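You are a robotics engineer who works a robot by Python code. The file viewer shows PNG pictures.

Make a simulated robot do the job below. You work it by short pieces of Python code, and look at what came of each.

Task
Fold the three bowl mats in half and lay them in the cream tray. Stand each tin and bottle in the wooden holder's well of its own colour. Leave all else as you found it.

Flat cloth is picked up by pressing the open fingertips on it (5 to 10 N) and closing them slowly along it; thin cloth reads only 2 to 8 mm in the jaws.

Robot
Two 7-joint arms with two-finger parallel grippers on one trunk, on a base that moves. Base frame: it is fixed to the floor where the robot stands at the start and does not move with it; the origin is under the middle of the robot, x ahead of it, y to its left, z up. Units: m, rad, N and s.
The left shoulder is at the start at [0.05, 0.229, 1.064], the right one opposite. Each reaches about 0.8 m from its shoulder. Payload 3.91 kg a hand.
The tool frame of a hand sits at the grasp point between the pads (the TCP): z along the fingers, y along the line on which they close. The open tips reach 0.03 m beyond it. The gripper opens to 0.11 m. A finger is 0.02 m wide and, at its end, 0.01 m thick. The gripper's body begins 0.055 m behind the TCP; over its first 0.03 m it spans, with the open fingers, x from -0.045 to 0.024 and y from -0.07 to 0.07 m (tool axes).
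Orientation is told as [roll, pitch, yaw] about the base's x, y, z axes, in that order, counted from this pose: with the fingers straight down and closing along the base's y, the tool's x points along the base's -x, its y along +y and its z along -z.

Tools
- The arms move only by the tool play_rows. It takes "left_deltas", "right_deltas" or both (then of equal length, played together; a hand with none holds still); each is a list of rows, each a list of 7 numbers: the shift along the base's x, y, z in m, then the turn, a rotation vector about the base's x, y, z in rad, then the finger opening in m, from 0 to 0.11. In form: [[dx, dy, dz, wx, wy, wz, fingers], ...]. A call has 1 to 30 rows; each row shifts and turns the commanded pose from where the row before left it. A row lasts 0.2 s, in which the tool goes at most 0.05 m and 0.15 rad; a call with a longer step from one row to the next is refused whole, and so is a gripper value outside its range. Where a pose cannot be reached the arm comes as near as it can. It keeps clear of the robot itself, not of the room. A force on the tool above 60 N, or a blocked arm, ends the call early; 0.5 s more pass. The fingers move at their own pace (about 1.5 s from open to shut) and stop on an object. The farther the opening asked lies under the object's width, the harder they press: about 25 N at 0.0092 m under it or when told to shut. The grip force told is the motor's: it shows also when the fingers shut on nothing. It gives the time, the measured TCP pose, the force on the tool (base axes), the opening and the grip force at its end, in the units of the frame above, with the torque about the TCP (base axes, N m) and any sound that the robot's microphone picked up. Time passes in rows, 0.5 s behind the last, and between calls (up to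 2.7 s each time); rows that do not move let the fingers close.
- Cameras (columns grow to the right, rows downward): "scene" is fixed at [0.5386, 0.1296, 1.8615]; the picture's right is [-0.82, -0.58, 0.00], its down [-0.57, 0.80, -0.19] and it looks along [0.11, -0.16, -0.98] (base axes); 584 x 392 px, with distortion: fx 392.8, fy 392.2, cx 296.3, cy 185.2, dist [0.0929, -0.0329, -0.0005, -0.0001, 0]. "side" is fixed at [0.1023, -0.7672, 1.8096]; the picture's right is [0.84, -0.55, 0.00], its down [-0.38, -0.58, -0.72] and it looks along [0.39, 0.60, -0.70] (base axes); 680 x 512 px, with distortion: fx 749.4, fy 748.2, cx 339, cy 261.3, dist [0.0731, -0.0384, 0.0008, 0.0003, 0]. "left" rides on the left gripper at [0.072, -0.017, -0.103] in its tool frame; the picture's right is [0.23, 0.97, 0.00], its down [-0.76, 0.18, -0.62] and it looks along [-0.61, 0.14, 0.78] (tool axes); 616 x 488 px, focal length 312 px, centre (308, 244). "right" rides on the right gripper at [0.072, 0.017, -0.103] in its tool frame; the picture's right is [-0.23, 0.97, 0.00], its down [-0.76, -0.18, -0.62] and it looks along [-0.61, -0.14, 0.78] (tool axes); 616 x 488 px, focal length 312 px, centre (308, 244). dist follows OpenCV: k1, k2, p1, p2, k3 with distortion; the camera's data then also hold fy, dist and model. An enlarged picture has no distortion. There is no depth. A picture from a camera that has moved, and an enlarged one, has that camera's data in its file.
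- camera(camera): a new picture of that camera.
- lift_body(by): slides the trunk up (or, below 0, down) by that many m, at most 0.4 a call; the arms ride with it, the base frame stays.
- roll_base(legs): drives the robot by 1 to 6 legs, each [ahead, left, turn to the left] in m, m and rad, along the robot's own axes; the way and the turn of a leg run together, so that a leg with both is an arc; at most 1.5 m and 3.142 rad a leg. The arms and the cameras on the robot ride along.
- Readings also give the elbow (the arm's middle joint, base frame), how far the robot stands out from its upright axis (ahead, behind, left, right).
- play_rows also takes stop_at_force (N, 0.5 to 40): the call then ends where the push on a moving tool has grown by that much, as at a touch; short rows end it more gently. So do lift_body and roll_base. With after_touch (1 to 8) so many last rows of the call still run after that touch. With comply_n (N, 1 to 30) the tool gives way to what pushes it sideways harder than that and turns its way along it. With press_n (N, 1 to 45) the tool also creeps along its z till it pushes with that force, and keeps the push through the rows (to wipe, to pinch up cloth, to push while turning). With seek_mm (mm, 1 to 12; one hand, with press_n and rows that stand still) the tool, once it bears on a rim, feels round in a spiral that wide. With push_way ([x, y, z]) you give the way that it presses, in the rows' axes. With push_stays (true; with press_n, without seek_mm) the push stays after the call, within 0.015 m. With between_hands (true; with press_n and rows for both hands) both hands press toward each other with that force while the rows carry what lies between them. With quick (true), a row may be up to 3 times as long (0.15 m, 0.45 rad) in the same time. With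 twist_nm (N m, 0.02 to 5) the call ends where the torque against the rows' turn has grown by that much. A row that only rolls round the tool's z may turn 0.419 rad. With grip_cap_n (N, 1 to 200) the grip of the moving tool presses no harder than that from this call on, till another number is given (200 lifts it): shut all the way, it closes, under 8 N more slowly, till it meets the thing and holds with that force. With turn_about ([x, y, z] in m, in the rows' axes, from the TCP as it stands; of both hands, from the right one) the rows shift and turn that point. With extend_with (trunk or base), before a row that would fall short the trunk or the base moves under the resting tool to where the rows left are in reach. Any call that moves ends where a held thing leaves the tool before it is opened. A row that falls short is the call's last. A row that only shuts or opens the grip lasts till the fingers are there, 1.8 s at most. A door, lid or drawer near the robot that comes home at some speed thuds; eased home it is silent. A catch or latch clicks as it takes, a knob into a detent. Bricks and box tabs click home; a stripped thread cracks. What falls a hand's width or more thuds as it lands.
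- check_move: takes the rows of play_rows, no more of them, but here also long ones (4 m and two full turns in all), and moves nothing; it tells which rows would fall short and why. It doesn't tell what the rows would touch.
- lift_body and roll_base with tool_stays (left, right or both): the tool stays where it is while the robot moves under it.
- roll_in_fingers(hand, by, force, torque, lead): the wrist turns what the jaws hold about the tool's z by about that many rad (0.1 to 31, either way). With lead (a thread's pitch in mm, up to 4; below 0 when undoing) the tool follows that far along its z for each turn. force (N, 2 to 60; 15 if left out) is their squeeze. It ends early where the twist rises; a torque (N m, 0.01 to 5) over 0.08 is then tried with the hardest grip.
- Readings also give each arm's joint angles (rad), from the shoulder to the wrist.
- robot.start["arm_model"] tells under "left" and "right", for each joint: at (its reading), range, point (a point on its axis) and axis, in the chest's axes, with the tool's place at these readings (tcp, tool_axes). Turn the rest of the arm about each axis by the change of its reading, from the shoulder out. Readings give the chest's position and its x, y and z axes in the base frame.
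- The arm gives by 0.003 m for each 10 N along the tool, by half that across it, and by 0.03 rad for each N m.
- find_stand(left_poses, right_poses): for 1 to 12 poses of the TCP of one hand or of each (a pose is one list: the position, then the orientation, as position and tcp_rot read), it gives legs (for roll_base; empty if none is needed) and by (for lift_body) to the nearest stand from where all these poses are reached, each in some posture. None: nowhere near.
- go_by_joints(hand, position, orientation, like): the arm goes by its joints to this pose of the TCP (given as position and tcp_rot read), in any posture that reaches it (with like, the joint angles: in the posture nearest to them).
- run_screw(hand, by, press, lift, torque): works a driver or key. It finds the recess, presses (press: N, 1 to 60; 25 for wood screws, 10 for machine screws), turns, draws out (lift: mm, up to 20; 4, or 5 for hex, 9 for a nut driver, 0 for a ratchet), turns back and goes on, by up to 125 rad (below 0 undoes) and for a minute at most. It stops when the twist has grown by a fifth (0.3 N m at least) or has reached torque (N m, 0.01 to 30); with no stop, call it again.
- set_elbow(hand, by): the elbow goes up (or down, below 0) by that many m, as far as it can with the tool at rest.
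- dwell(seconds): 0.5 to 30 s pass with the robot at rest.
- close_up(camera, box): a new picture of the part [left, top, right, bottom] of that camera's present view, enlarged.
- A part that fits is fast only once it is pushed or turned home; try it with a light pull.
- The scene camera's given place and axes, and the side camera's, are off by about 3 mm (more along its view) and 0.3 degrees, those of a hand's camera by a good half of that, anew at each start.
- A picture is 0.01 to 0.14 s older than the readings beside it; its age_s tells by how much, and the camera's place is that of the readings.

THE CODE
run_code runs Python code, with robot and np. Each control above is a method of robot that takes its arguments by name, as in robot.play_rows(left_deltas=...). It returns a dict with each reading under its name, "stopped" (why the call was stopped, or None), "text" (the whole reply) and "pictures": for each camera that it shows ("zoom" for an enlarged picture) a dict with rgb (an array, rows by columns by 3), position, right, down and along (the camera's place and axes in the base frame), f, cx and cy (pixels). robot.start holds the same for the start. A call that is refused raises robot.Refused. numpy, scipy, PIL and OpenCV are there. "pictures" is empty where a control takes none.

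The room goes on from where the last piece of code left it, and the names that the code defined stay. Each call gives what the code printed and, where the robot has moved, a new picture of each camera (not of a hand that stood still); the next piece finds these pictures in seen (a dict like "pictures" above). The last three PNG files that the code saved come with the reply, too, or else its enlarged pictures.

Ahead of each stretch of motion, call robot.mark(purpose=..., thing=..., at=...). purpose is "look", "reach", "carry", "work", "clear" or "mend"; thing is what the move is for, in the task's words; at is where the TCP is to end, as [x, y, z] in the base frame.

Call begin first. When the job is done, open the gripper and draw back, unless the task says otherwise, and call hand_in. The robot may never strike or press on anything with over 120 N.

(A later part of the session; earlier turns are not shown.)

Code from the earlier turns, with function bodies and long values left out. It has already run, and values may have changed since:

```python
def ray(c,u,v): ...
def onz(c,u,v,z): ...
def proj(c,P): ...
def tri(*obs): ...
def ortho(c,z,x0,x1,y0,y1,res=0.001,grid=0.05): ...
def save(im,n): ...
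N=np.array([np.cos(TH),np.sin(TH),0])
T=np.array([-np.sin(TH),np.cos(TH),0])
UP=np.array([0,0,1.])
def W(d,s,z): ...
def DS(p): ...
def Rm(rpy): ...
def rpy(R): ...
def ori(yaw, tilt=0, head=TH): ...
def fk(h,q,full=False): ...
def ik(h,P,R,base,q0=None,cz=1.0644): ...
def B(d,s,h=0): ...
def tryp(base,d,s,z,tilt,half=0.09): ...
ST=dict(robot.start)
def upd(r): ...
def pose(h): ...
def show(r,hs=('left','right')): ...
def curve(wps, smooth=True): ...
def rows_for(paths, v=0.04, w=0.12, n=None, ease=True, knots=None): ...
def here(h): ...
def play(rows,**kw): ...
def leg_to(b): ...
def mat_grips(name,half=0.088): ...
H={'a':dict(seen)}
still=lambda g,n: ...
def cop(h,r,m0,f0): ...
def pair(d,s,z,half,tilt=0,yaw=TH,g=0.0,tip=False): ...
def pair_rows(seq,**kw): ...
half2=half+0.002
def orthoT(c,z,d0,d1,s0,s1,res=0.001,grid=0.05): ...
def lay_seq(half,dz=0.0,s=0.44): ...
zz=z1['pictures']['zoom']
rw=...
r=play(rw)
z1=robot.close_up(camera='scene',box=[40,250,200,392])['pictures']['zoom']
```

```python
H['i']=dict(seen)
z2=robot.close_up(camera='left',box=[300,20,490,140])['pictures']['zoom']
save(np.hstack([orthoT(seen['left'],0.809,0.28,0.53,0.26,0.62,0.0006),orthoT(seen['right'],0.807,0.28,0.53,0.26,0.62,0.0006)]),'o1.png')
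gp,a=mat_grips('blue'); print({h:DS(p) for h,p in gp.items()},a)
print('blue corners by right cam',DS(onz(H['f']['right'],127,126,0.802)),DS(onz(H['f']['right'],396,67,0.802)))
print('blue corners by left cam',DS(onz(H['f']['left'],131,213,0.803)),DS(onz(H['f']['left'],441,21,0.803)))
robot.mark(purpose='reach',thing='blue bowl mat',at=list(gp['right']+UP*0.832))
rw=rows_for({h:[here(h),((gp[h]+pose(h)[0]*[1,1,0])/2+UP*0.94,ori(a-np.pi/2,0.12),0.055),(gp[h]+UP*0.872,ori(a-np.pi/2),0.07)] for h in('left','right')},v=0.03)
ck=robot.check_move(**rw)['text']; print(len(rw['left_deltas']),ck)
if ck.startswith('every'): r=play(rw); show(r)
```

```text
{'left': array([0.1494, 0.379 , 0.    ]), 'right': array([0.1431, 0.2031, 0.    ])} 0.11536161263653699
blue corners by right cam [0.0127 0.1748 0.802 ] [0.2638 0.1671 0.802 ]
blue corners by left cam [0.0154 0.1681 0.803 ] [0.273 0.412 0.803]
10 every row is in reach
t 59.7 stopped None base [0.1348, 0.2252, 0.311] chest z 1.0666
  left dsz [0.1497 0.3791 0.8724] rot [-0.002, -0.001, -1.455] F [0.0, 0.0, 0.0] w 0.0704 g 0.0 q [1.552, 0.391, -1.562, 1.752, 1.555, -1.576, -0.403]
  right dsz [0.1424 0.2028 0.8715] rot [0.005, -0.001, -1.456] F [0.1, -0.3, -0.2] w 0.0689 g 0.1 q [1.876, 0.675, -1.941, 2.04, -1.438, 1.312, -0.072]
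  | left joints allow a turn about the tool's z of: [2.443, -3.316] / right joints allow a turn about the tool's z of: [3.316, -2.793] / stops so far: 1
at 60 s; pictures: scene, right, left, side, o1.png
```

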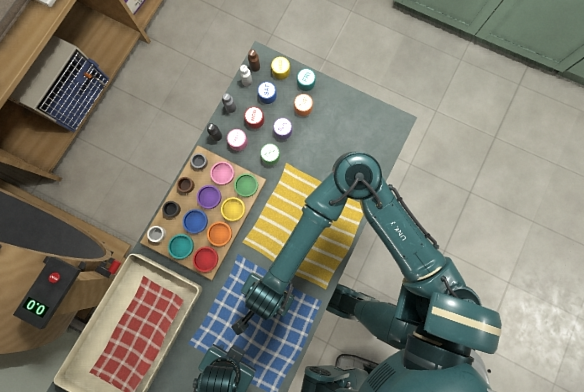

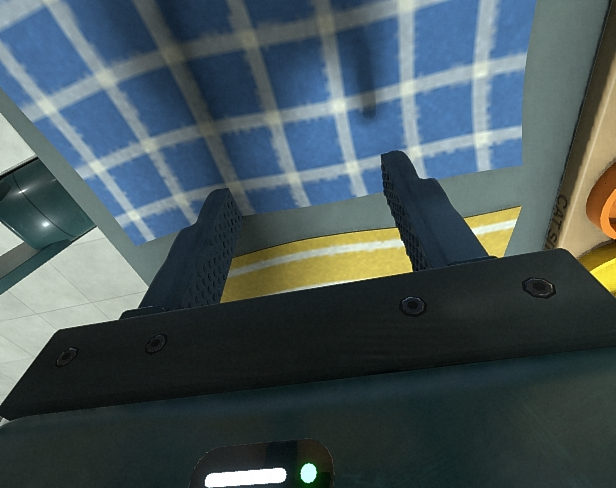

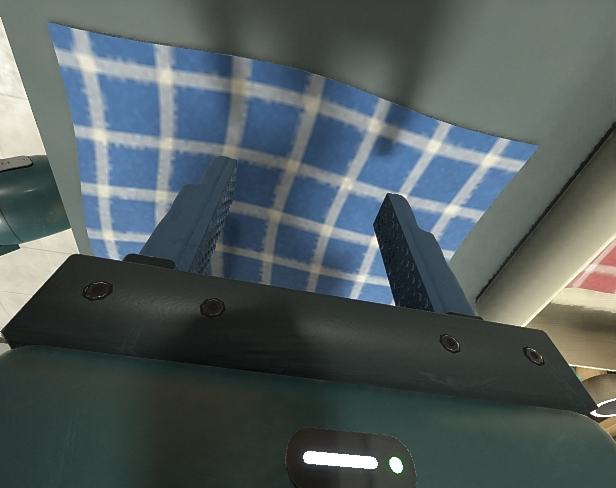

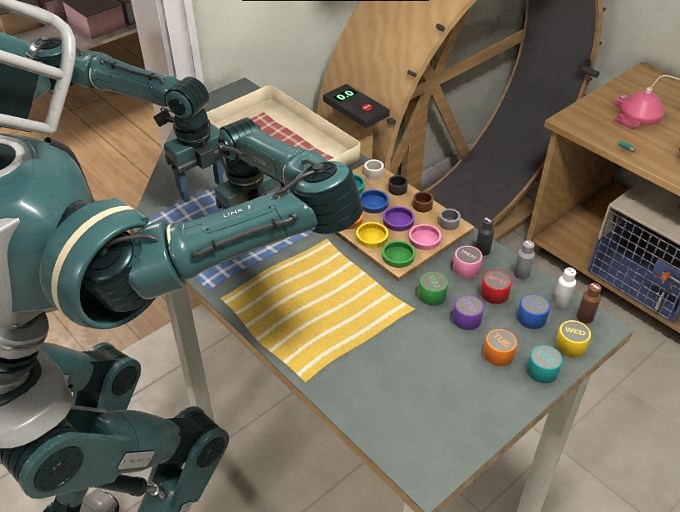

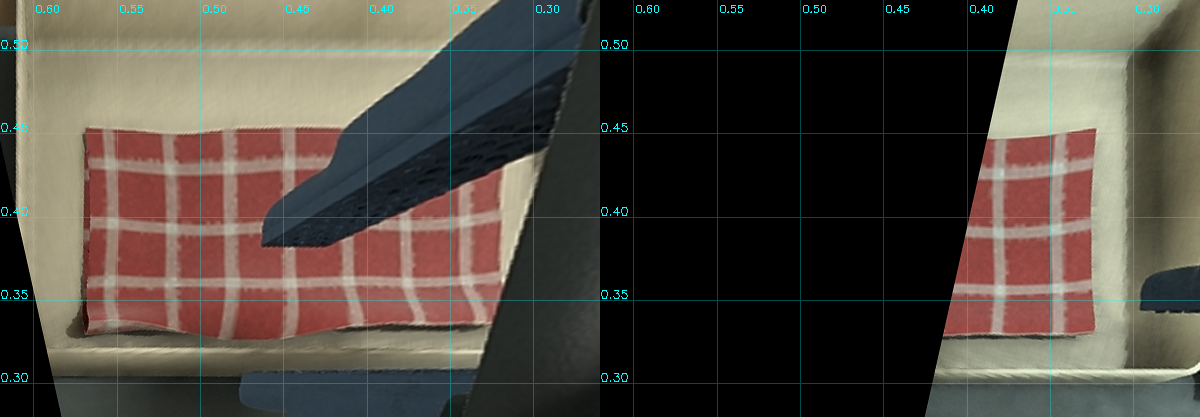

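```python
H['j']=dict(seen)
def mid(c,p1,p2,z):
    a1,a2=onz(c,*p1,z),onz(c,*p2,z); print(DS(a1),DS(a2),DS((a1+a2)/2),np.linalg.norm(a1-a2)); return (a1+a2)/2
ml=mid(seen['left'],(49,22),(539,145),0.804); mr=mid(seen['right'],(136,246),(522,166),0.802)
tt=np.array([-np.sin(a),np.cos(a),0])
tg={'left':ml-tt*0.037,'right':mr+tt*0.037}
for h in tg: tg[h][2]=0.838
print({h:DS(p) for h,p in tg.items()})
TL={'left':0.0,'right':-0.013}   # levelling tilt found at the red mat
rw=rows_for({h:[here(h),(tg[h],ori(a-np.pi/2,TL[h],a),0.07)] for h in tg},n=5)
r=play(rw); show(r)
M0={h:(np.array(r[h+'_moment']),np.array(r[h+'_wrist_force'])) for h in tg}
robot.mark(purpose='work',thing='blue bowl mat',at=list(tg['right']-UP*0.006))
r=play({'left_deltas':still(0.07,6),'right_deltas':still(0.07,6)},press_n=7); show(r)
print({h:cop(h,r,*M0[h]) for h in tg})
```

```text
[0.0228 0.4208 0.804 ] [0.2738 0.413  0.804 ] [0.1483 0.4169 0.804 ] 0.2511596479342535
[0.0075 0.171  0.802 ] [0.2652 0.1637 0.802 ] [0.1364 0.1674 0.802 ] 0.2578525610708252
{'left': array([0.147 , 0.3799, 0.838 ]), 'right': array([0.1377, 0.2043, 0.838 ])}
t 61.2 stopped None base [0.1348, 0.2252, 0.311] chest z 1.0666
  left dsz [0.1465 0.3798 0.8372] rot [-0.002, -0.001, -1.455] F [-0.1, -0.1, 0.0] w 0.0704 g 0.0 q [1.489, 0.394, -1.599, 1.759, 1.489, -1.525, -0.398]
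  right dsz [0.1383 0.2039 0.8379] rot [-0.016, -0.004, -1.457] F [-0.1, -0.3, -0.1] w 0.0689 g 0.2 q [1.805, 0.66, -1.974, 2.032, -1.499, 1.264, -0.052]
  | left joints allow a turn about the tool's z of: [2.618, -3.316] / right joints allow a turn about the tool's z of: [3.142, -2.793] / stops so far: 1
t 62.6 stopped None base [0.1348, 0.2252, 0.311] chest z 1.0667
  left dsz [0.1466 0.3798 0.8348] rot [0.005, -0.001, -1.454] F [-1.6, 0.7, 9.0] w 0.0701 g 0.0 q [1.484, 0.394, -1.602, 1.759, 1.477, -1.52, -0.396]
  right dsz [0.1375 0.2044 0.8316] rot [-0.009, -0.004, -1.457] F [-0.1, -1.6, 6.2] w 0.0689 g 0.1 q [1.792, 0.656, -1.981, 2.032, -1.522, 1.253, -0.044]
  | left joints allow a turn about the tool's z of: [2.618, -3.491] / right joints allow a turn about the tool's z of: [2.967, -2.793] / stops so far: 1
{'left': (np.float64(0.010607248482377417), np.float64(0.006927658512990386)), 'right': (np.float64(0.016760216285191462), np.float64(-0.0059219040012297355))}
at 63 s; pictures: scene, right, left, side
```

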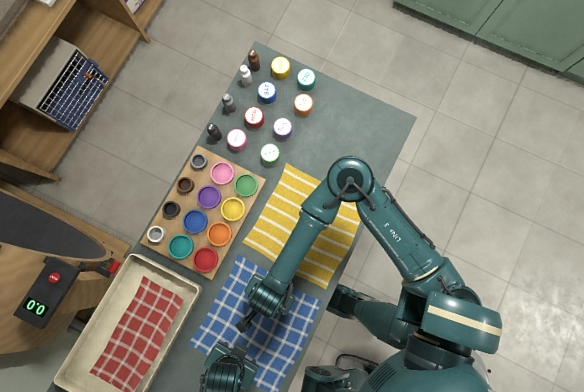

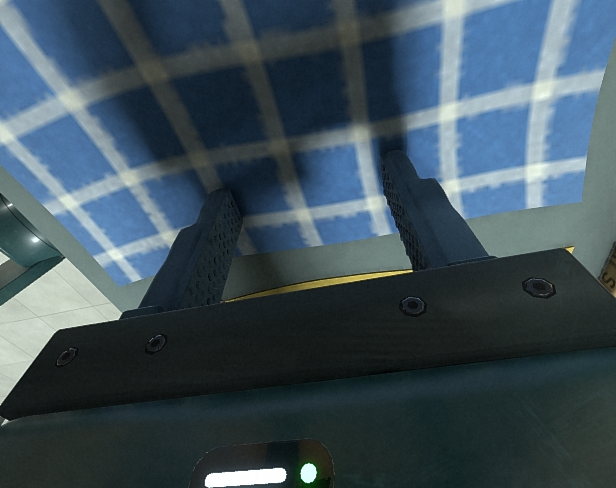

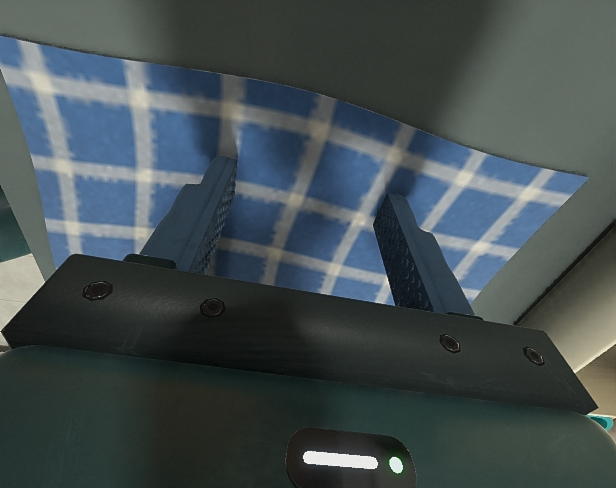

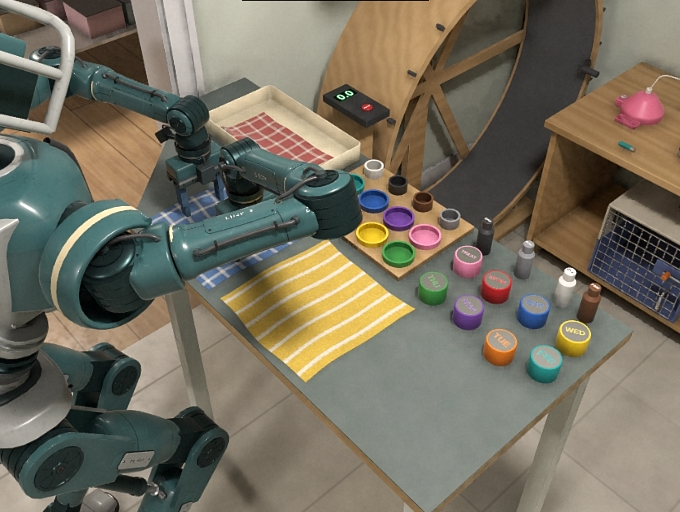

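```python
def closing(corr):
    out={}
    for h in('left','right'):
        w=T*corr[h]; sh=-np.cross(w,[0,0,-0.03])
        out[h+'_deltas']=[[*map(float,sh),*map(float,w),0.07]]+[[0,0,0,0,0,0,float(g)] for g in [0.063,0.055,0.047,0.039,0.031,0.023,0.015,0.0]]
    return out
r=play(closing({'left':-0.002,'right':-0.003}),press_n=7); show(r)
```

```text
t 71.0 stopped None base [0.1348, 0.2252, 0.311] chest z 1.0667
  left dsz [0.147  0.3797 0.8348] rot [0.005, -0.003, -1.461] F [0.4, -0.9, 8.3] w 0.0053 g 2.8 q [1.48, 0.396, -1.597, 1.759, 1.475, -1.522, -0.403]
  right dsz [0.1396 0.2049 0.8315] rot [-0.005, 0.002, -1.457] F [3.0, 1.1, 7.0] w 0.0076 g 4.3 q [1.787, 0.656, -1.974, 2.028, -1.525, 1.253, -0.047]
  | left joints allow a turn about the tool's z of: [2.618, -3.491] / right joints allow a turn about the tool's z of: [2.967, -2.967] / stops so far: 1
at 71 s; pictures: scene, right, left, side
```

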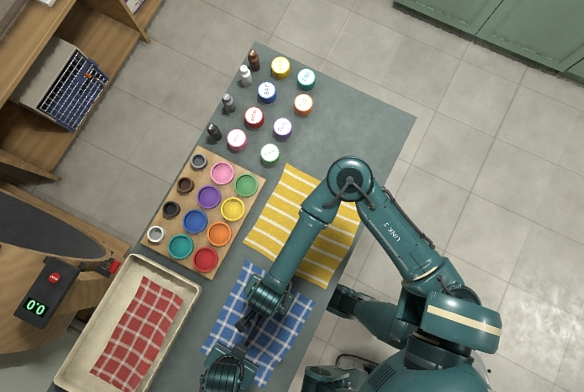

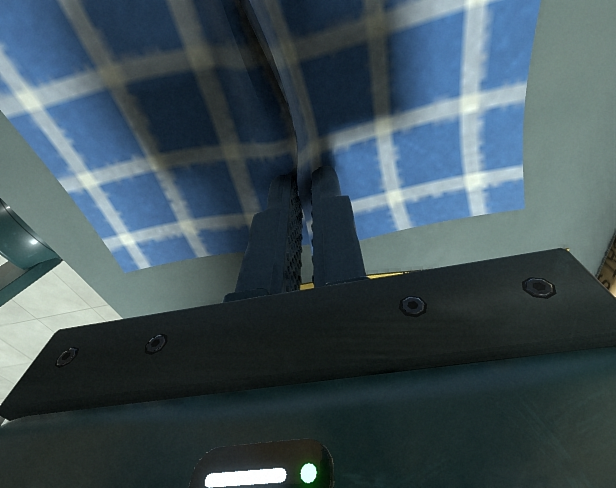

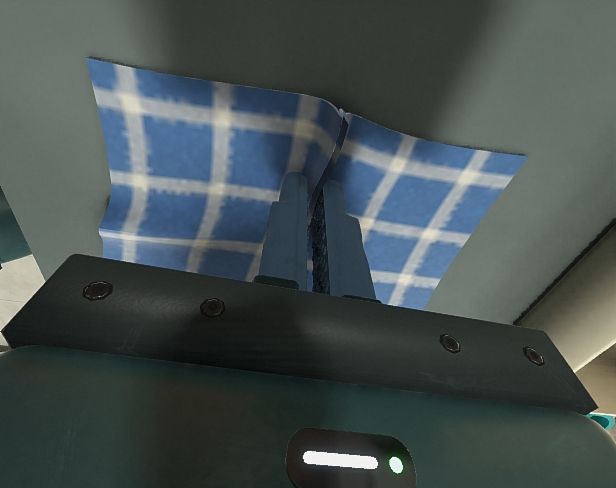

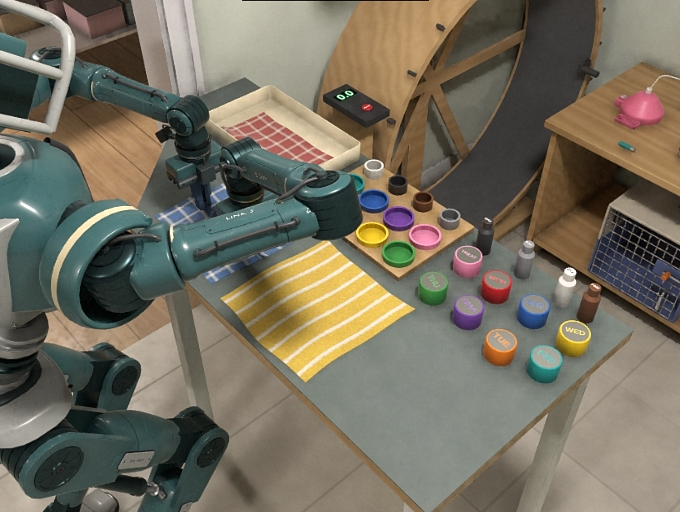

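```python
H['k']=dict(seen)
ml=mid(seen['left'],(86,57),(528,156),0.8045); mr=mid(seen['right'],(126,271),(524,207),0.802)
z2=robot.close_up(camera='left',box=[240,70,420,230])['pictures']['zoom']
z3=robot.close_up(camera='right',box=[180,0,440,260])['pictures']['zoom']
z1=robot.close_up(camera='scene',box=[190,250,330,392])['pictures']['zoom']
```

```text
[0.0557 0.4202 0.8045] [0.2395 0.4162 0.8045] [0.1476 0.4182 0.8045] 0.1838840529379023
[0.0215 0.1816 0.802 ] [0.2418 0.1683 0.802 ] [0.1317 0.175  0.802 ] 0.2207851267152414
at 71 s; pictures: 090_zoom.png, 091_zoom.png, 092_zoom.png
```

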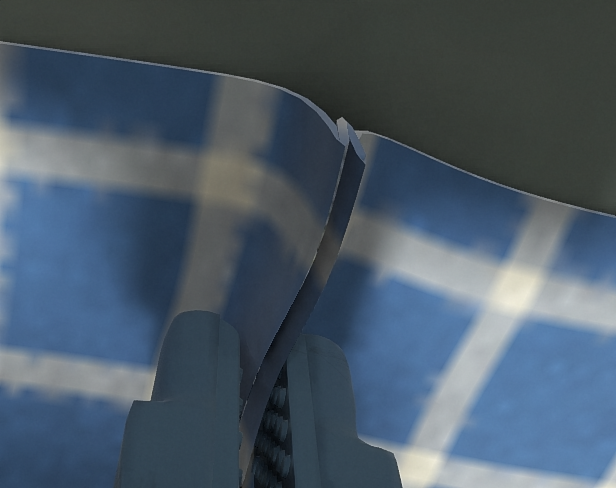

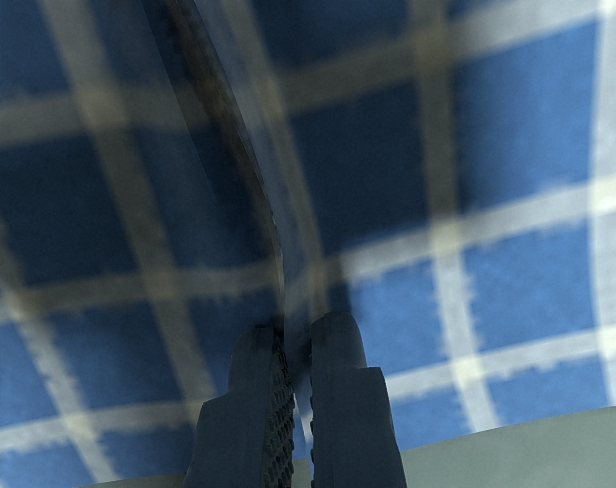

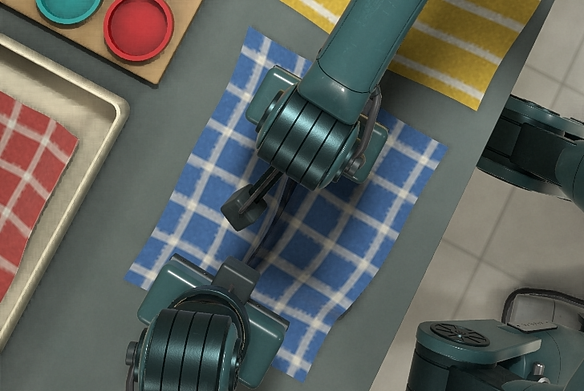

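```python
robot.mark(purpose='mend',thing='blue bowl mat',at=list(W(0.133,0.207,0.832)))
dn=W(0.133,0.207,0)-pose('right')[0]
r=play({'right_deltas':[[0,0,0.004,0,0,0,0.012],[0,0,0.005,0,0,0,0.03],[dn[0],dn[1],0.0,0,0,0,0.048],[0,0,0,0,0,0,0.048]]}); show(r,['right'])
M0['right']=(np.array(r['right_moment']),np.array(r['right_wrist_force']))
```

```text
t 72.0 stopped None base [0.1348, 0.2252, 0.311] chest z 1.0667
  right dsz [0.1308 0.2058 0.8375] rot [-0.009, -0.002, -1.457] F [-0.1, -0.3, -0.4] w 0.0479 g 0.1 q [1.798, 0.66, -1.965, 2.058, -1.517, 1.267, -0.023]
  | right joints allow a turn about the tool's z of: [2.967, -2.967] / stops so far: 1
at 72 s; pictures: scene, right, side
```

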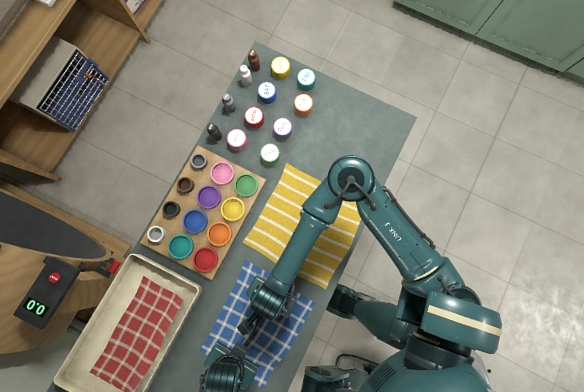

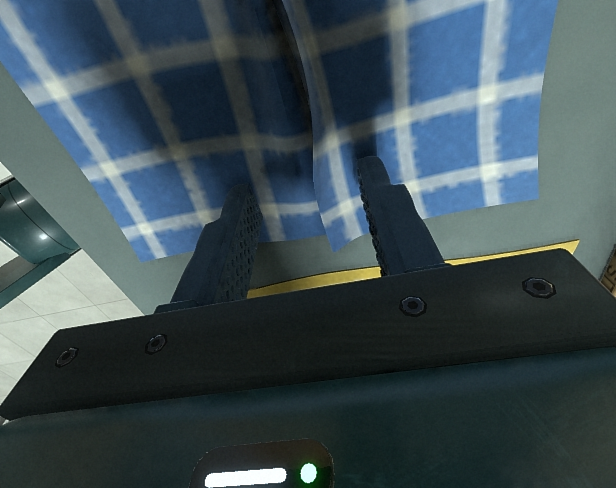

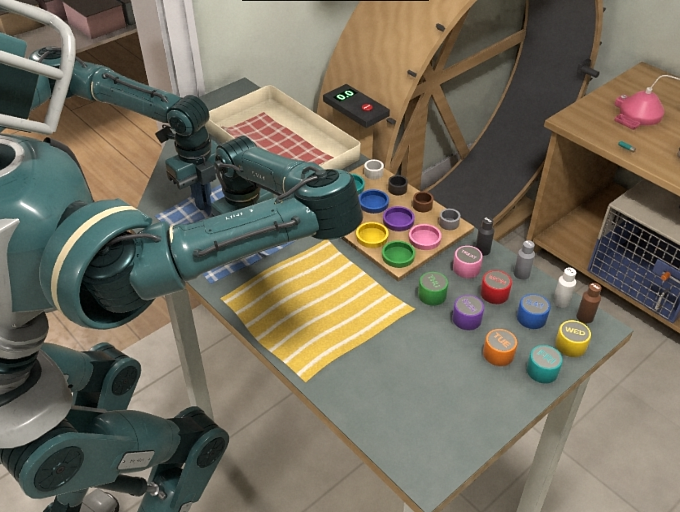

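```python
mr=mid(seen['right'],(140,262),(537,198),0.802)
dn=N*0.0015
r=play({'right_deltas':[[dn[0],dn[1],0,0,0,0,0.048]]+still(0.048,5)},press_n=8.5); show(r,['right']); print(cop('right',r,*M0['right']))
```

```text
[0.0189 0.1819 0.802 ] [0.2419 0.1683 0.802 ] [0.1304 0.1751 0.802 ] 0.22348004568275498
t 73.4 stopped None base [0.1348, 0.2252, 0.311] chest z 1.0667
  right dsz [0.1322 0.2062 0.8317] rot [-0.009, -0.002, -1.457] F [-0.4, -1.4, 6.6] w 0.0479 g 0.3 q [1.784, 0.654, -1.97, 2.049, -1.531, 1.258, -0.023]
  | right joints allow a turn about the tool's z of: [2.967, -2.967] / stops so far: 1
(np.float64(0.0025329734232489728), np.float64(-0.001396922537540967))
at 73 s; pictures: scene, right, side
```

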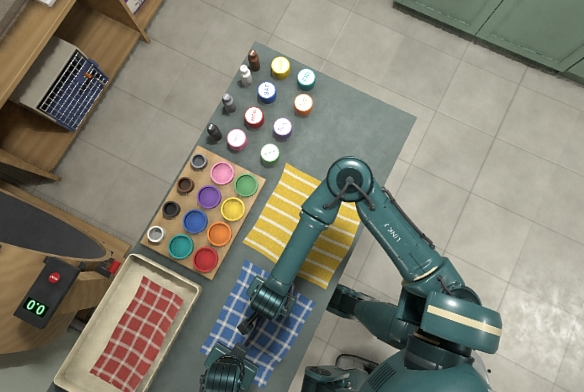

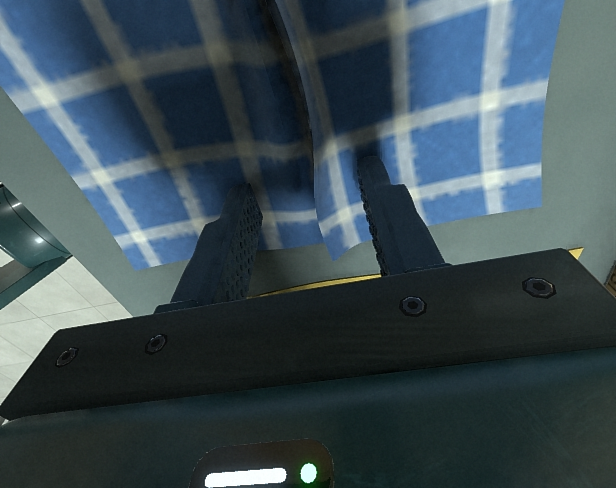

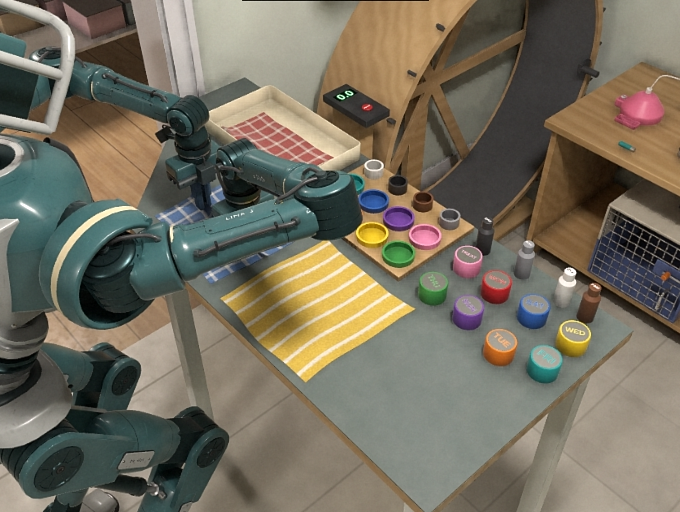

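```python
robot.mark(purpose='work',thing='blue bowl mat',at=list(pose('right')[0]))
cl=[[0,0,0,0,0,0,float(g)] for g in [0.040,0.032,0.024,0.015,0.0]]
r=play({'right_deltas':cl},press_n=8); show(r)
```

```text
t 80.2 stopped None base [0.1348, 0.2252, 0.311] chest z 1.0667
  left dsz [0.1469 0.3798 0.8348] rot [0.007, -0.003, -1.461] F [0.7, -0.7, 8.2] w 0.0053 g 2.5 q [1.48, 0.396, -1.597, 1.759, 1.473, -1.522, -0.403]
  right dsz [0.1317 0.2069 0.8315] rot [-0.009, 0.002, -1.457] F [-1.1, 0.7, 6.1] w 0.0057 g 3.7 q [1.778, 0.658, -1.965, 2.051, -1.534, 1.258, -0.021]
  | right joints allow a turn about the tool's z of: [2.967, -2.967] / stops so far: 1
at 80 s; pictures: scene, right, side
```

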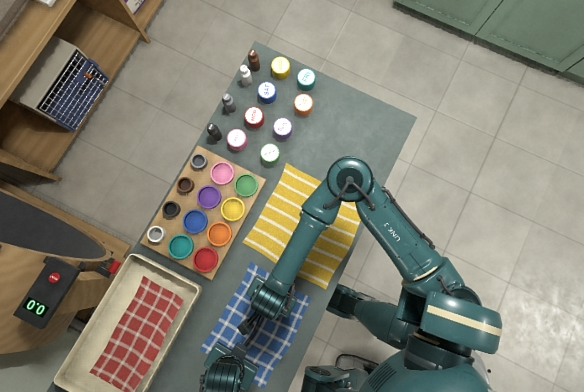

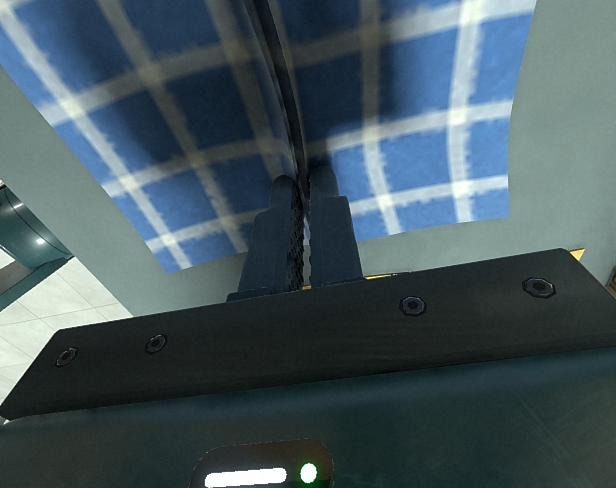

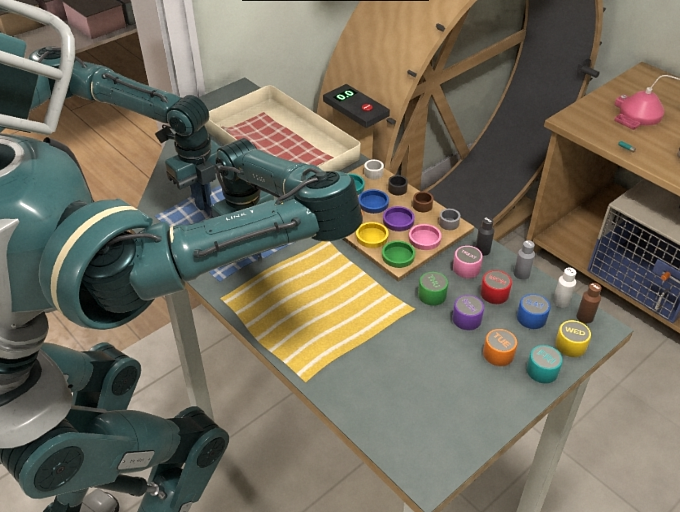

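```python
mr=mid(seen['right'],(169,274),(508,217),0.802)
def ease_up():
    up=[[0,0,0.002,0,0,0,0.0]]*5
    r=play({'left_deltas':up,'right_deltas':up}); show(r)
    return all(r[h+'_finger_force']>12 and 0.0015<r[h+'_width']<0.008 for h in('left','right'))
if abs(DS(mr)[0]-DS(pose('right')[0])[0])<0.005 and ease_up():
    pl,pr=pose('left')[0],pose('right')[0]; half=np.linalg.norm((pl-pr)[:2])/2+0.0005; c=DS((pl+pr)/2); print(half,c); half2=half+0.0015
    robot.mark(purpose='carry',thing='blue bowl mat',at=list(W(0.35,0.35,0.855)))
    seq=[pair(c[0],c[1],0.90,half,yaw=0.12,tip=True),pair(0.19,0.33,0.968,half2,tilt=0.08,tip=True),pair(0.33,0.42,0.975,half2,tilt=0.35,tip=True),pair(0.465,0.44,0.95,half2,tilt=0.68,tip=True)]
    rw=pair_rows(seq,v=0.025,w=0.08); ck=robot.check_move(**rw)['text']; print(len(rw['left_deltas']),ck)
    if ck.startswith('every'):
        r=play(rw); show(r)
        zz=robot.close_up(camera='side',box=[170,40,400,230])['pictures']['zoom']
```

```text
[0.0366 0.1743 0.802 ] [0.2267 0.1658 0.802 ] [0.1316 0.1701 0.802 ] 0.1902915928898648
t 81.5 stopped None base [0.1348, 0.2252, 0.311] chest z 1.0666
  left dsz [0.1464 0.3797 0.8412] rot [0.0, 0.004, -1.461] F [-0.2, -0.3, -0.3] w 0.0029 g 25.0 q [1.492, 0.394, -1.59, 1.761, 1.489, -1.541, -0.4]
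  right dsz [0.1321 0.2063 0.8384] rot [-0.009, 0.002, -1.457] F [-0.3, -0.3, -0.1] w 0.0031 g 25.4 q [1.792, 0.663, -1.955, 2.056, -1.518, 1.272, -0.026]
  | left joints allow a turn about the tool's z of: [2.618, -3.316] / right joints allow a turn about the tool's z of: [2.967, -2.967] / stops so far: 1
0.08750712614493136 [0.1393 0.293  0.8398]
21 every row is in reach
t 86.4 stopped None base [0.1348, 0.2252, 0.311] chest z 1.0675
  left dsz [0.4459 0.5285 0.9753] rot [0.675, -0.007, -1.424] F [0.9, -2.3, -0.1] w 0.0029 g 25.1 q [1.609, 0.25, -1.408, 0.756, 1.237, -1.079, -1.185]
  right dsz [0.4465 0.3519 0.9726] rot [0.674, -0.004, -1.419] F [-1.3, 2.5, -0.1] w 0.0031 g 24.9 q [1.78, -0.066, -1.904, 0.656, -1.714, 1.108, -0.593]
  | left joints allow a turn about the tool's z of: [1.745, -4.189] / right joints allow a turn about the tool's z of: [3.491, -2.269] / stops so far: 1
at 86 s; pictures: scene, right, left, side, 102_zoom.png
```

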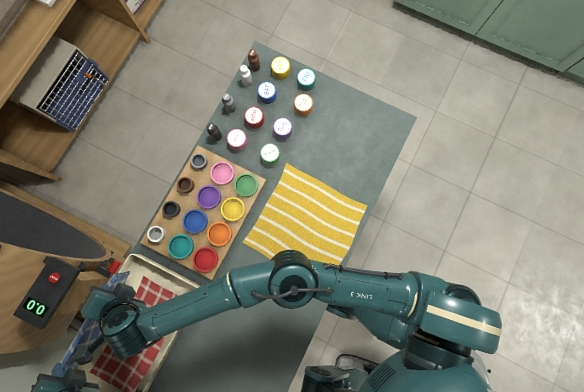

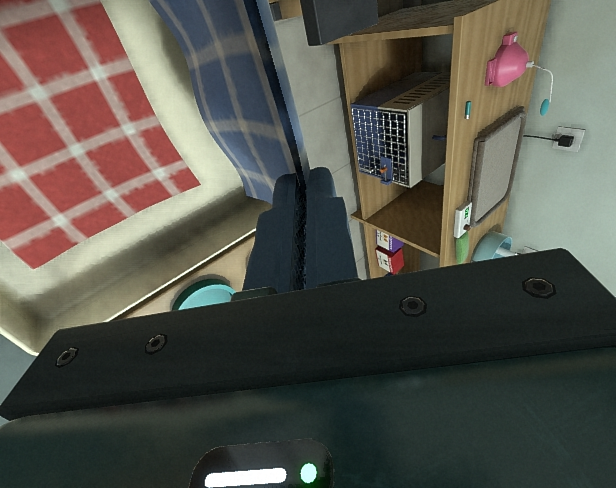

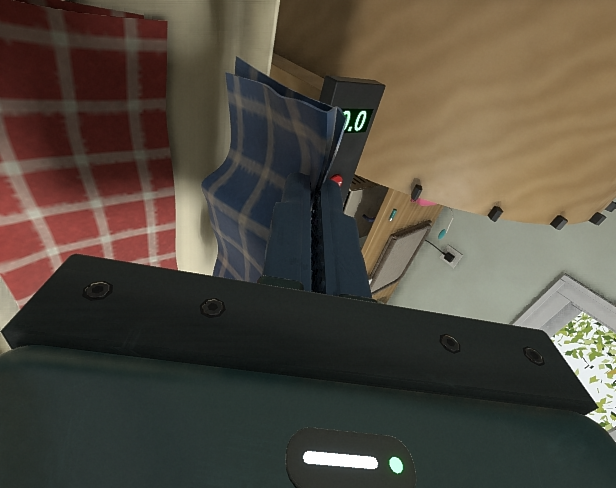

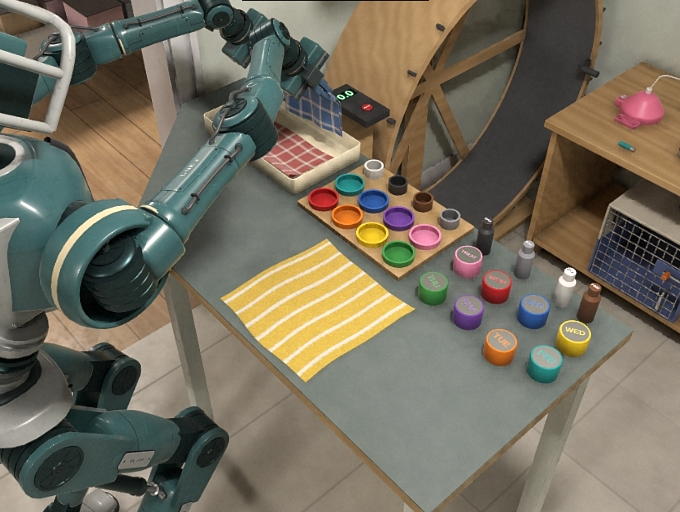

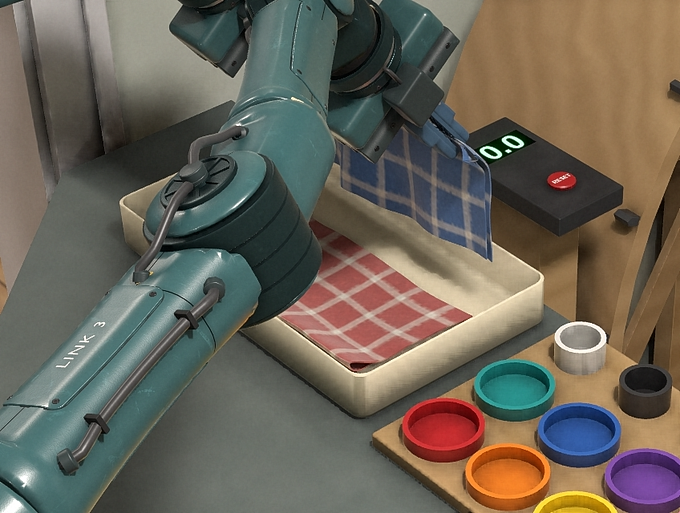

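```python
H['l']=dict(seen)
p,e=tri((zz,486,258),(seen['right'],246,196)); print(DS(p),e)
def lay_seq2(half,dz=0.0,s=0.44,dd=0.0):
    pts=[(0.460,0.918,0.68),(0.443,0.900,0.65),(0.42,0.883,0.61),(0.396,0.861,0.55),(0.378,0.840,0.49),(0.369,0.826,0.45)]
    return [pair(d+dd,s,z+dz,half,tilt=tl,tip=True) for d,z,tl in pts]
half2=half+0.0005
rw=pair_rows(lay_seq2(half2),v=0.013,w=0.05); ck=robot.check_move(**rw)['text']; print(len(rw['left_deltas']),ck)
if ck.startswith('every'):
    r=play(rw); show(r)
    z2=robot.close_up(camera='left',box=[280,70,470,230])['pictures']['zoom']
    z1=robot.close_up(camera='scene',box=[40,250,200,392])['pictures']['zoom']
    z3=robot.close_up(camera='right',box=[180,0,500,280])['pictures']['zoom']
```

```text
[0.4715 0.3161 0.8549] 0.001940473937863072
15 every row is in reach
t 90.7 stopped None base [0.1348, 0.2252, 0.311] chest z 1.0677
  left dsz [0.3566 0.5285 0.8538] rot [0.454, 0.003, -1.419] F [0.6, -2.7, -0.1] w 0.0029 g 25.0 q [1.459, 0.468, -1.52, 1.197, 1.215, -1.161, -0.941]
  right dsz [0.3561 0.3521 0.8505] rot [0.451, 0.002, -1.419] F [-0.9, 2.8, -0.1] w 0.0029 g 25.1 q [1.698, 0.068, -1.976, 1.086, -1.71, 1.115, -0.302]
  | left joints allow a turn about the tool's z of: [2.094, -4.712] / right joints allow a turn about the tool's z of: [3.316, -2.618] / stops so far: 1
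at 91 s; pictures: scene, right, left, side, 106_zoom.png, 107_zoom.png, 108_zoom.png
```

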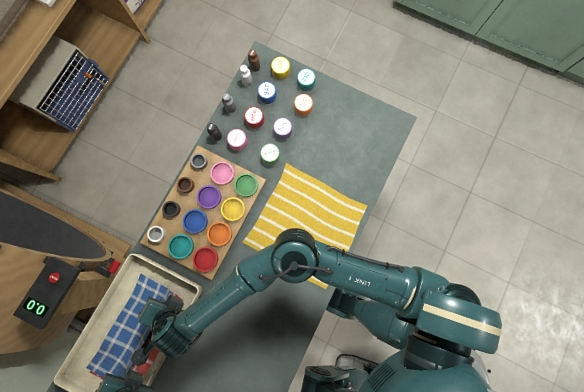

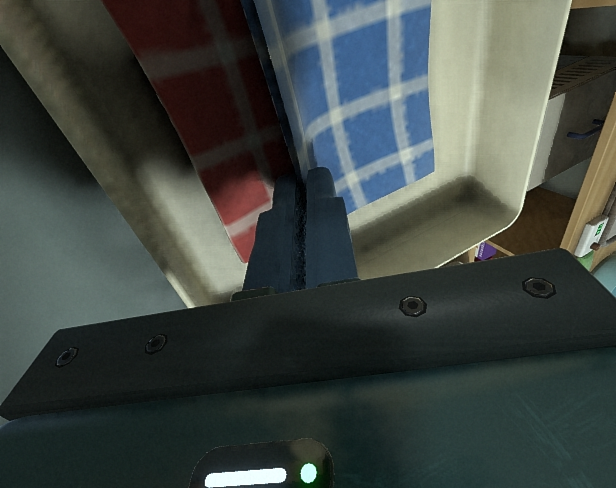

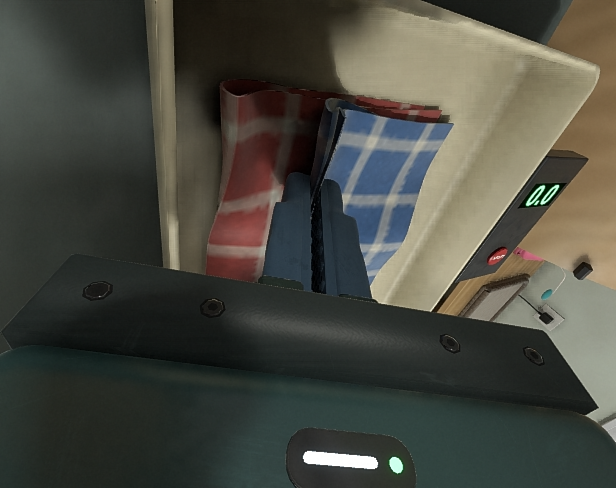

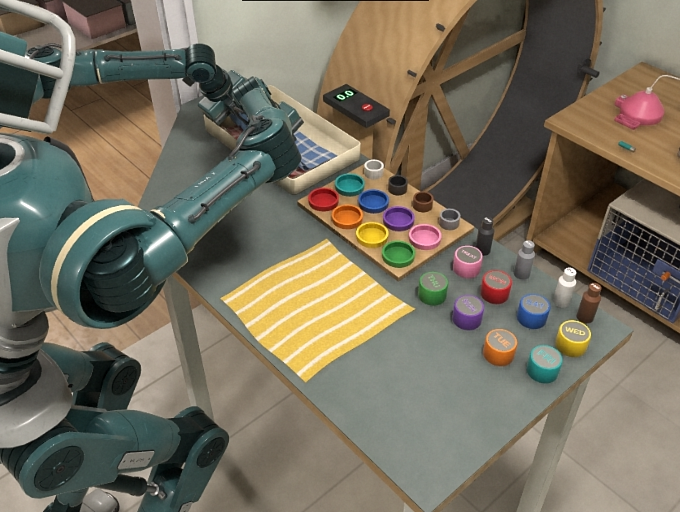

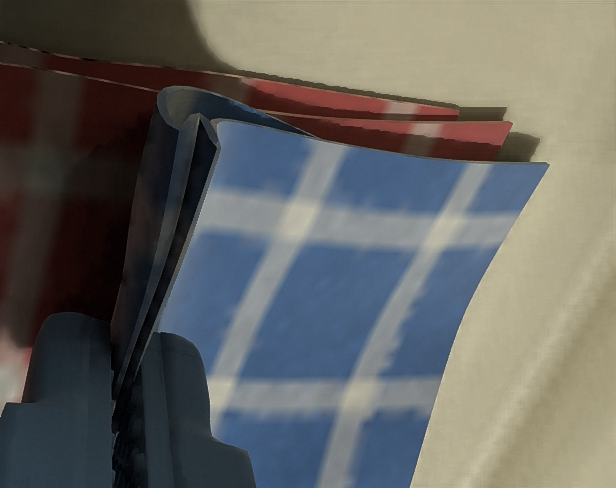

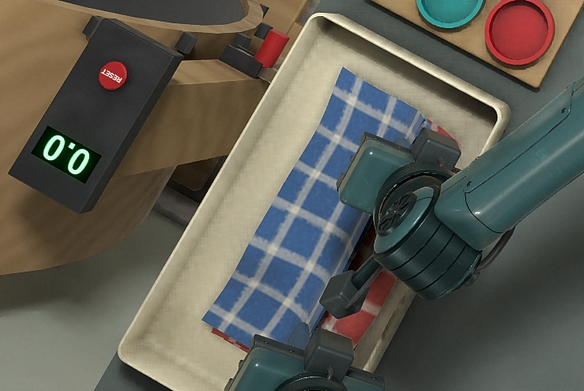

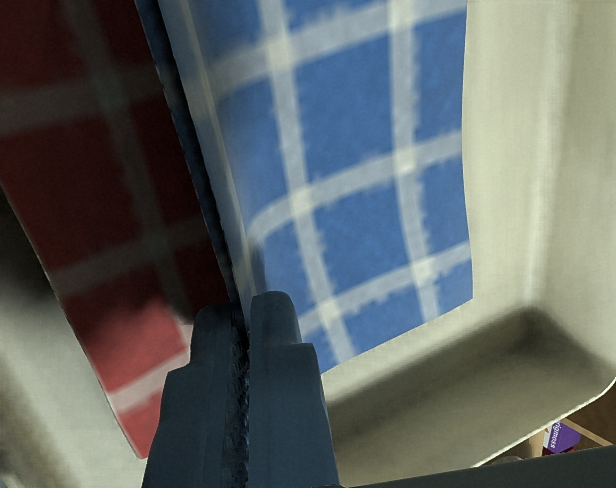

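```python
robot.mark(purpose='clear',thing='blue bowl mat',at=list(W(0.25,0.33,0.95)))
r=play({'left_deltas':still(0.018,1),'right_deltas':still(0.018,1)})
rw=pair_rows([pair(0.347,0.44,0.847,half2,tilt=0.44,tip=True,g=0.018),pair(0.326,0.44,0.876,half2,tilt=0.42,tip=True,g=0.02),pair(0.25,0.39,0.925,half2,tilt=0.22,tip=True,g=0.045)],v=0.018,w=0.06)
r=play(rw); show(r)
z1=robot.close_up(camera='scene',box=[40,250,200,392])['pictures']['zoom']
z3=robot.close_up(camera='side',box=[190,70,380,210])['pictures']['zoom']
for hd in (-0.1,-0.2):
    for z_ in (0.832,0.99):
        w=pair(0.145,0.01,z_,0.088,yaw=0.12)
        for h in w:
            q,e,er,el=ik(h,w[h][0],w[h][1],B(-0.265,0.268,hd),q0=ST[h+'_joint angles'])
            print(hd,h,q.round(2),'%.3f %.3f'%(e,er),DS(el).round(2))
```

```text
t 94.3 stopped None base [0.1348, 0.2252, 0.311] chest z 1.0665
  left dsz [0.2431 0.4773 0.9552] rot [0.224, 0.002, -1.419] F [0.1, 0.0, -0.1] w 0.0449 g 0.1 q [1.658, 0.545, -1.461, 1.571, 1.475, -1.583, -0.707]
  right dsz [0.2431 0.3023 0.9527] rot [0.222, -0.005, -1.426] F [-0.5, 0.0, 0.0] w 0.044 g 0.1 q [1.948, 0.328, -1.843, 1.569, -1.431, 1.391, -0.206]
  | left joints allow a turn about the tool's z of: [2.269, -3.665] / right joints allow a turn about the tool's z of: [3.491, -2.793] / stops so far: 1
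-0.1 left [ 1.46 -0.15 -1.56  1.23  1.46 -1.56 -0.12] 0.000 0.000 [0.1  0.39 1.03]
-0.1 right [ 1.83  1.05 -2.04  1.85 -1.51  1.3  -0.88] 0.000 0.000 [-0.1  -0.24  1.1 ]
-0.1 left [ 1.76 -0.18 -1.41  1.16  1.69 -1.76 -0.14] 0.000 0.000 [0.09 0.39 1.12]
-0.1 right [ 2.06  1.04 -1.83  1.79 -1.3   1.68 -0.91] 0.000 0.000 [-0.11 -0.24  1.14]
-0.2 left [ 1.46 -0.01 -1.56  1.35  1.46 -1.56 -0.04] 0.000 0.000 [0.13 0.4  1.03]
-0.2 right [ 1.79  0.88 -2.01  1.75 -1.48  1.29 -0.91] 0.000 0.000 [-0.1  -0.23  1.1 ]
-0.2 left [ 1.75 -0.04 -1.42  1.28  1.71 -1.76 -0.06] 0.000 0.000 [0.12 0.39 1.12]
-0.2 right [ 2.01  0.88 -1.81  1.69 -1.28  1.64 -0.95] 0.000 0.000 [-0.12 -0.23  1.15]
at 94 s; pictures: scene, right, left, side, 112_zoom.png, 113_zoom.png
```

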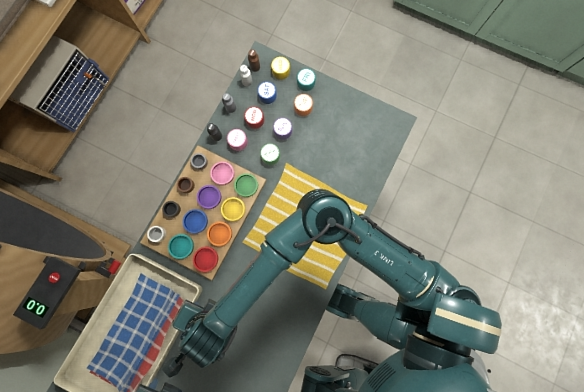

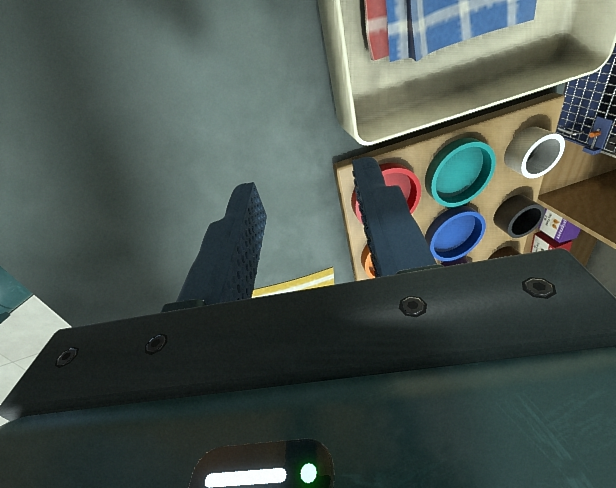

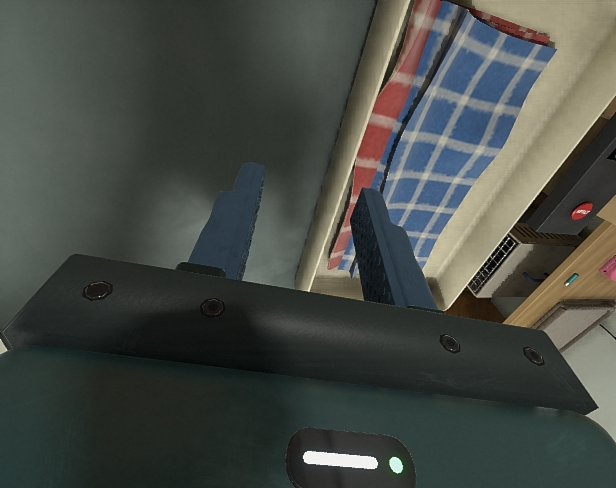

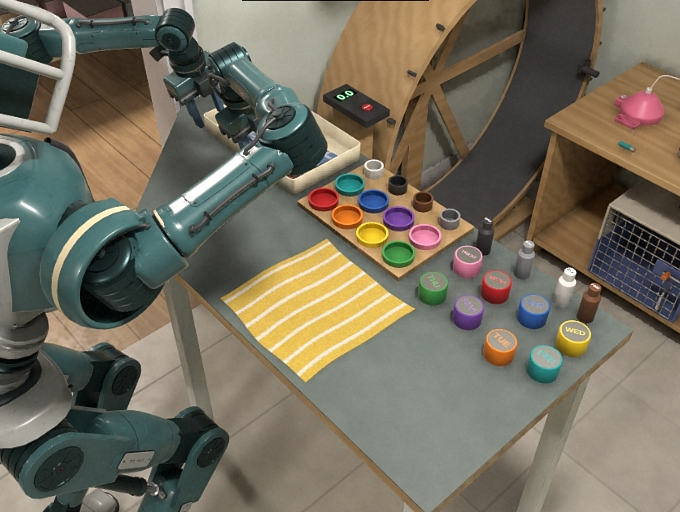

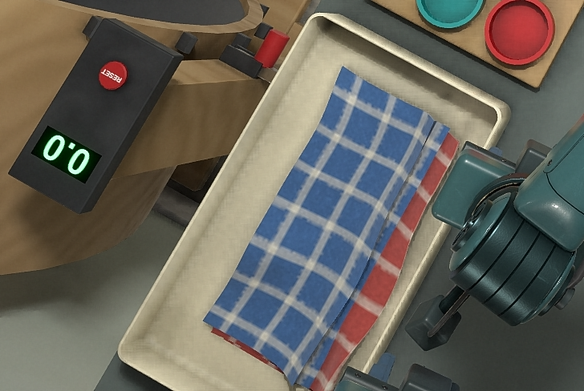

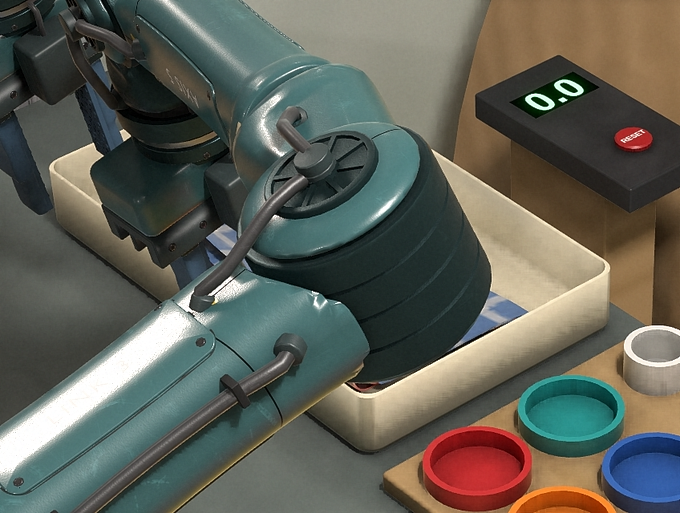

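```python
H['m']=dict(seen)
z2=robot.close_up(camera='left',box=[380,0,580,140])['pictures']['zoom']
z3=robot.close_up(camera='right',box=[345,0,555,110])['pictures']['zoom']
save(orthoT(z1,0.806,0.28,0.53,0.26,0.62,0.0004),'o1.png')
```

```text
at 94 s; pictures: o1.png
```

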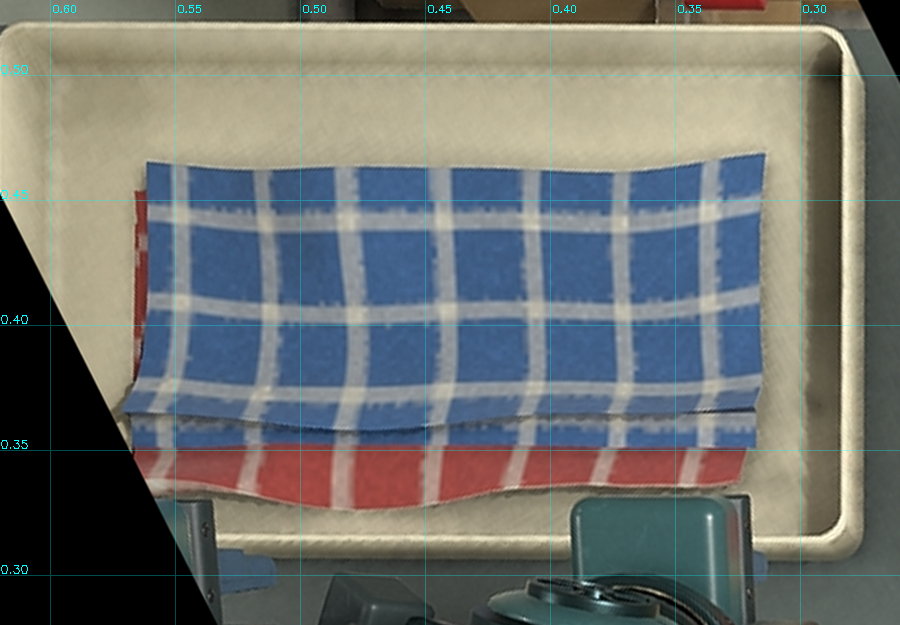

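```python
save(z2['rgb'],'a.png'); save(z3['rgb'],'b.png')
z4=robot.close_up(camera='left',box=[410,0,510,70])['pictures']['zoom']; save(z4['rgb'],'c.png')
```

```text
at 94 s; pictures: a.png, b.png, c.png
```

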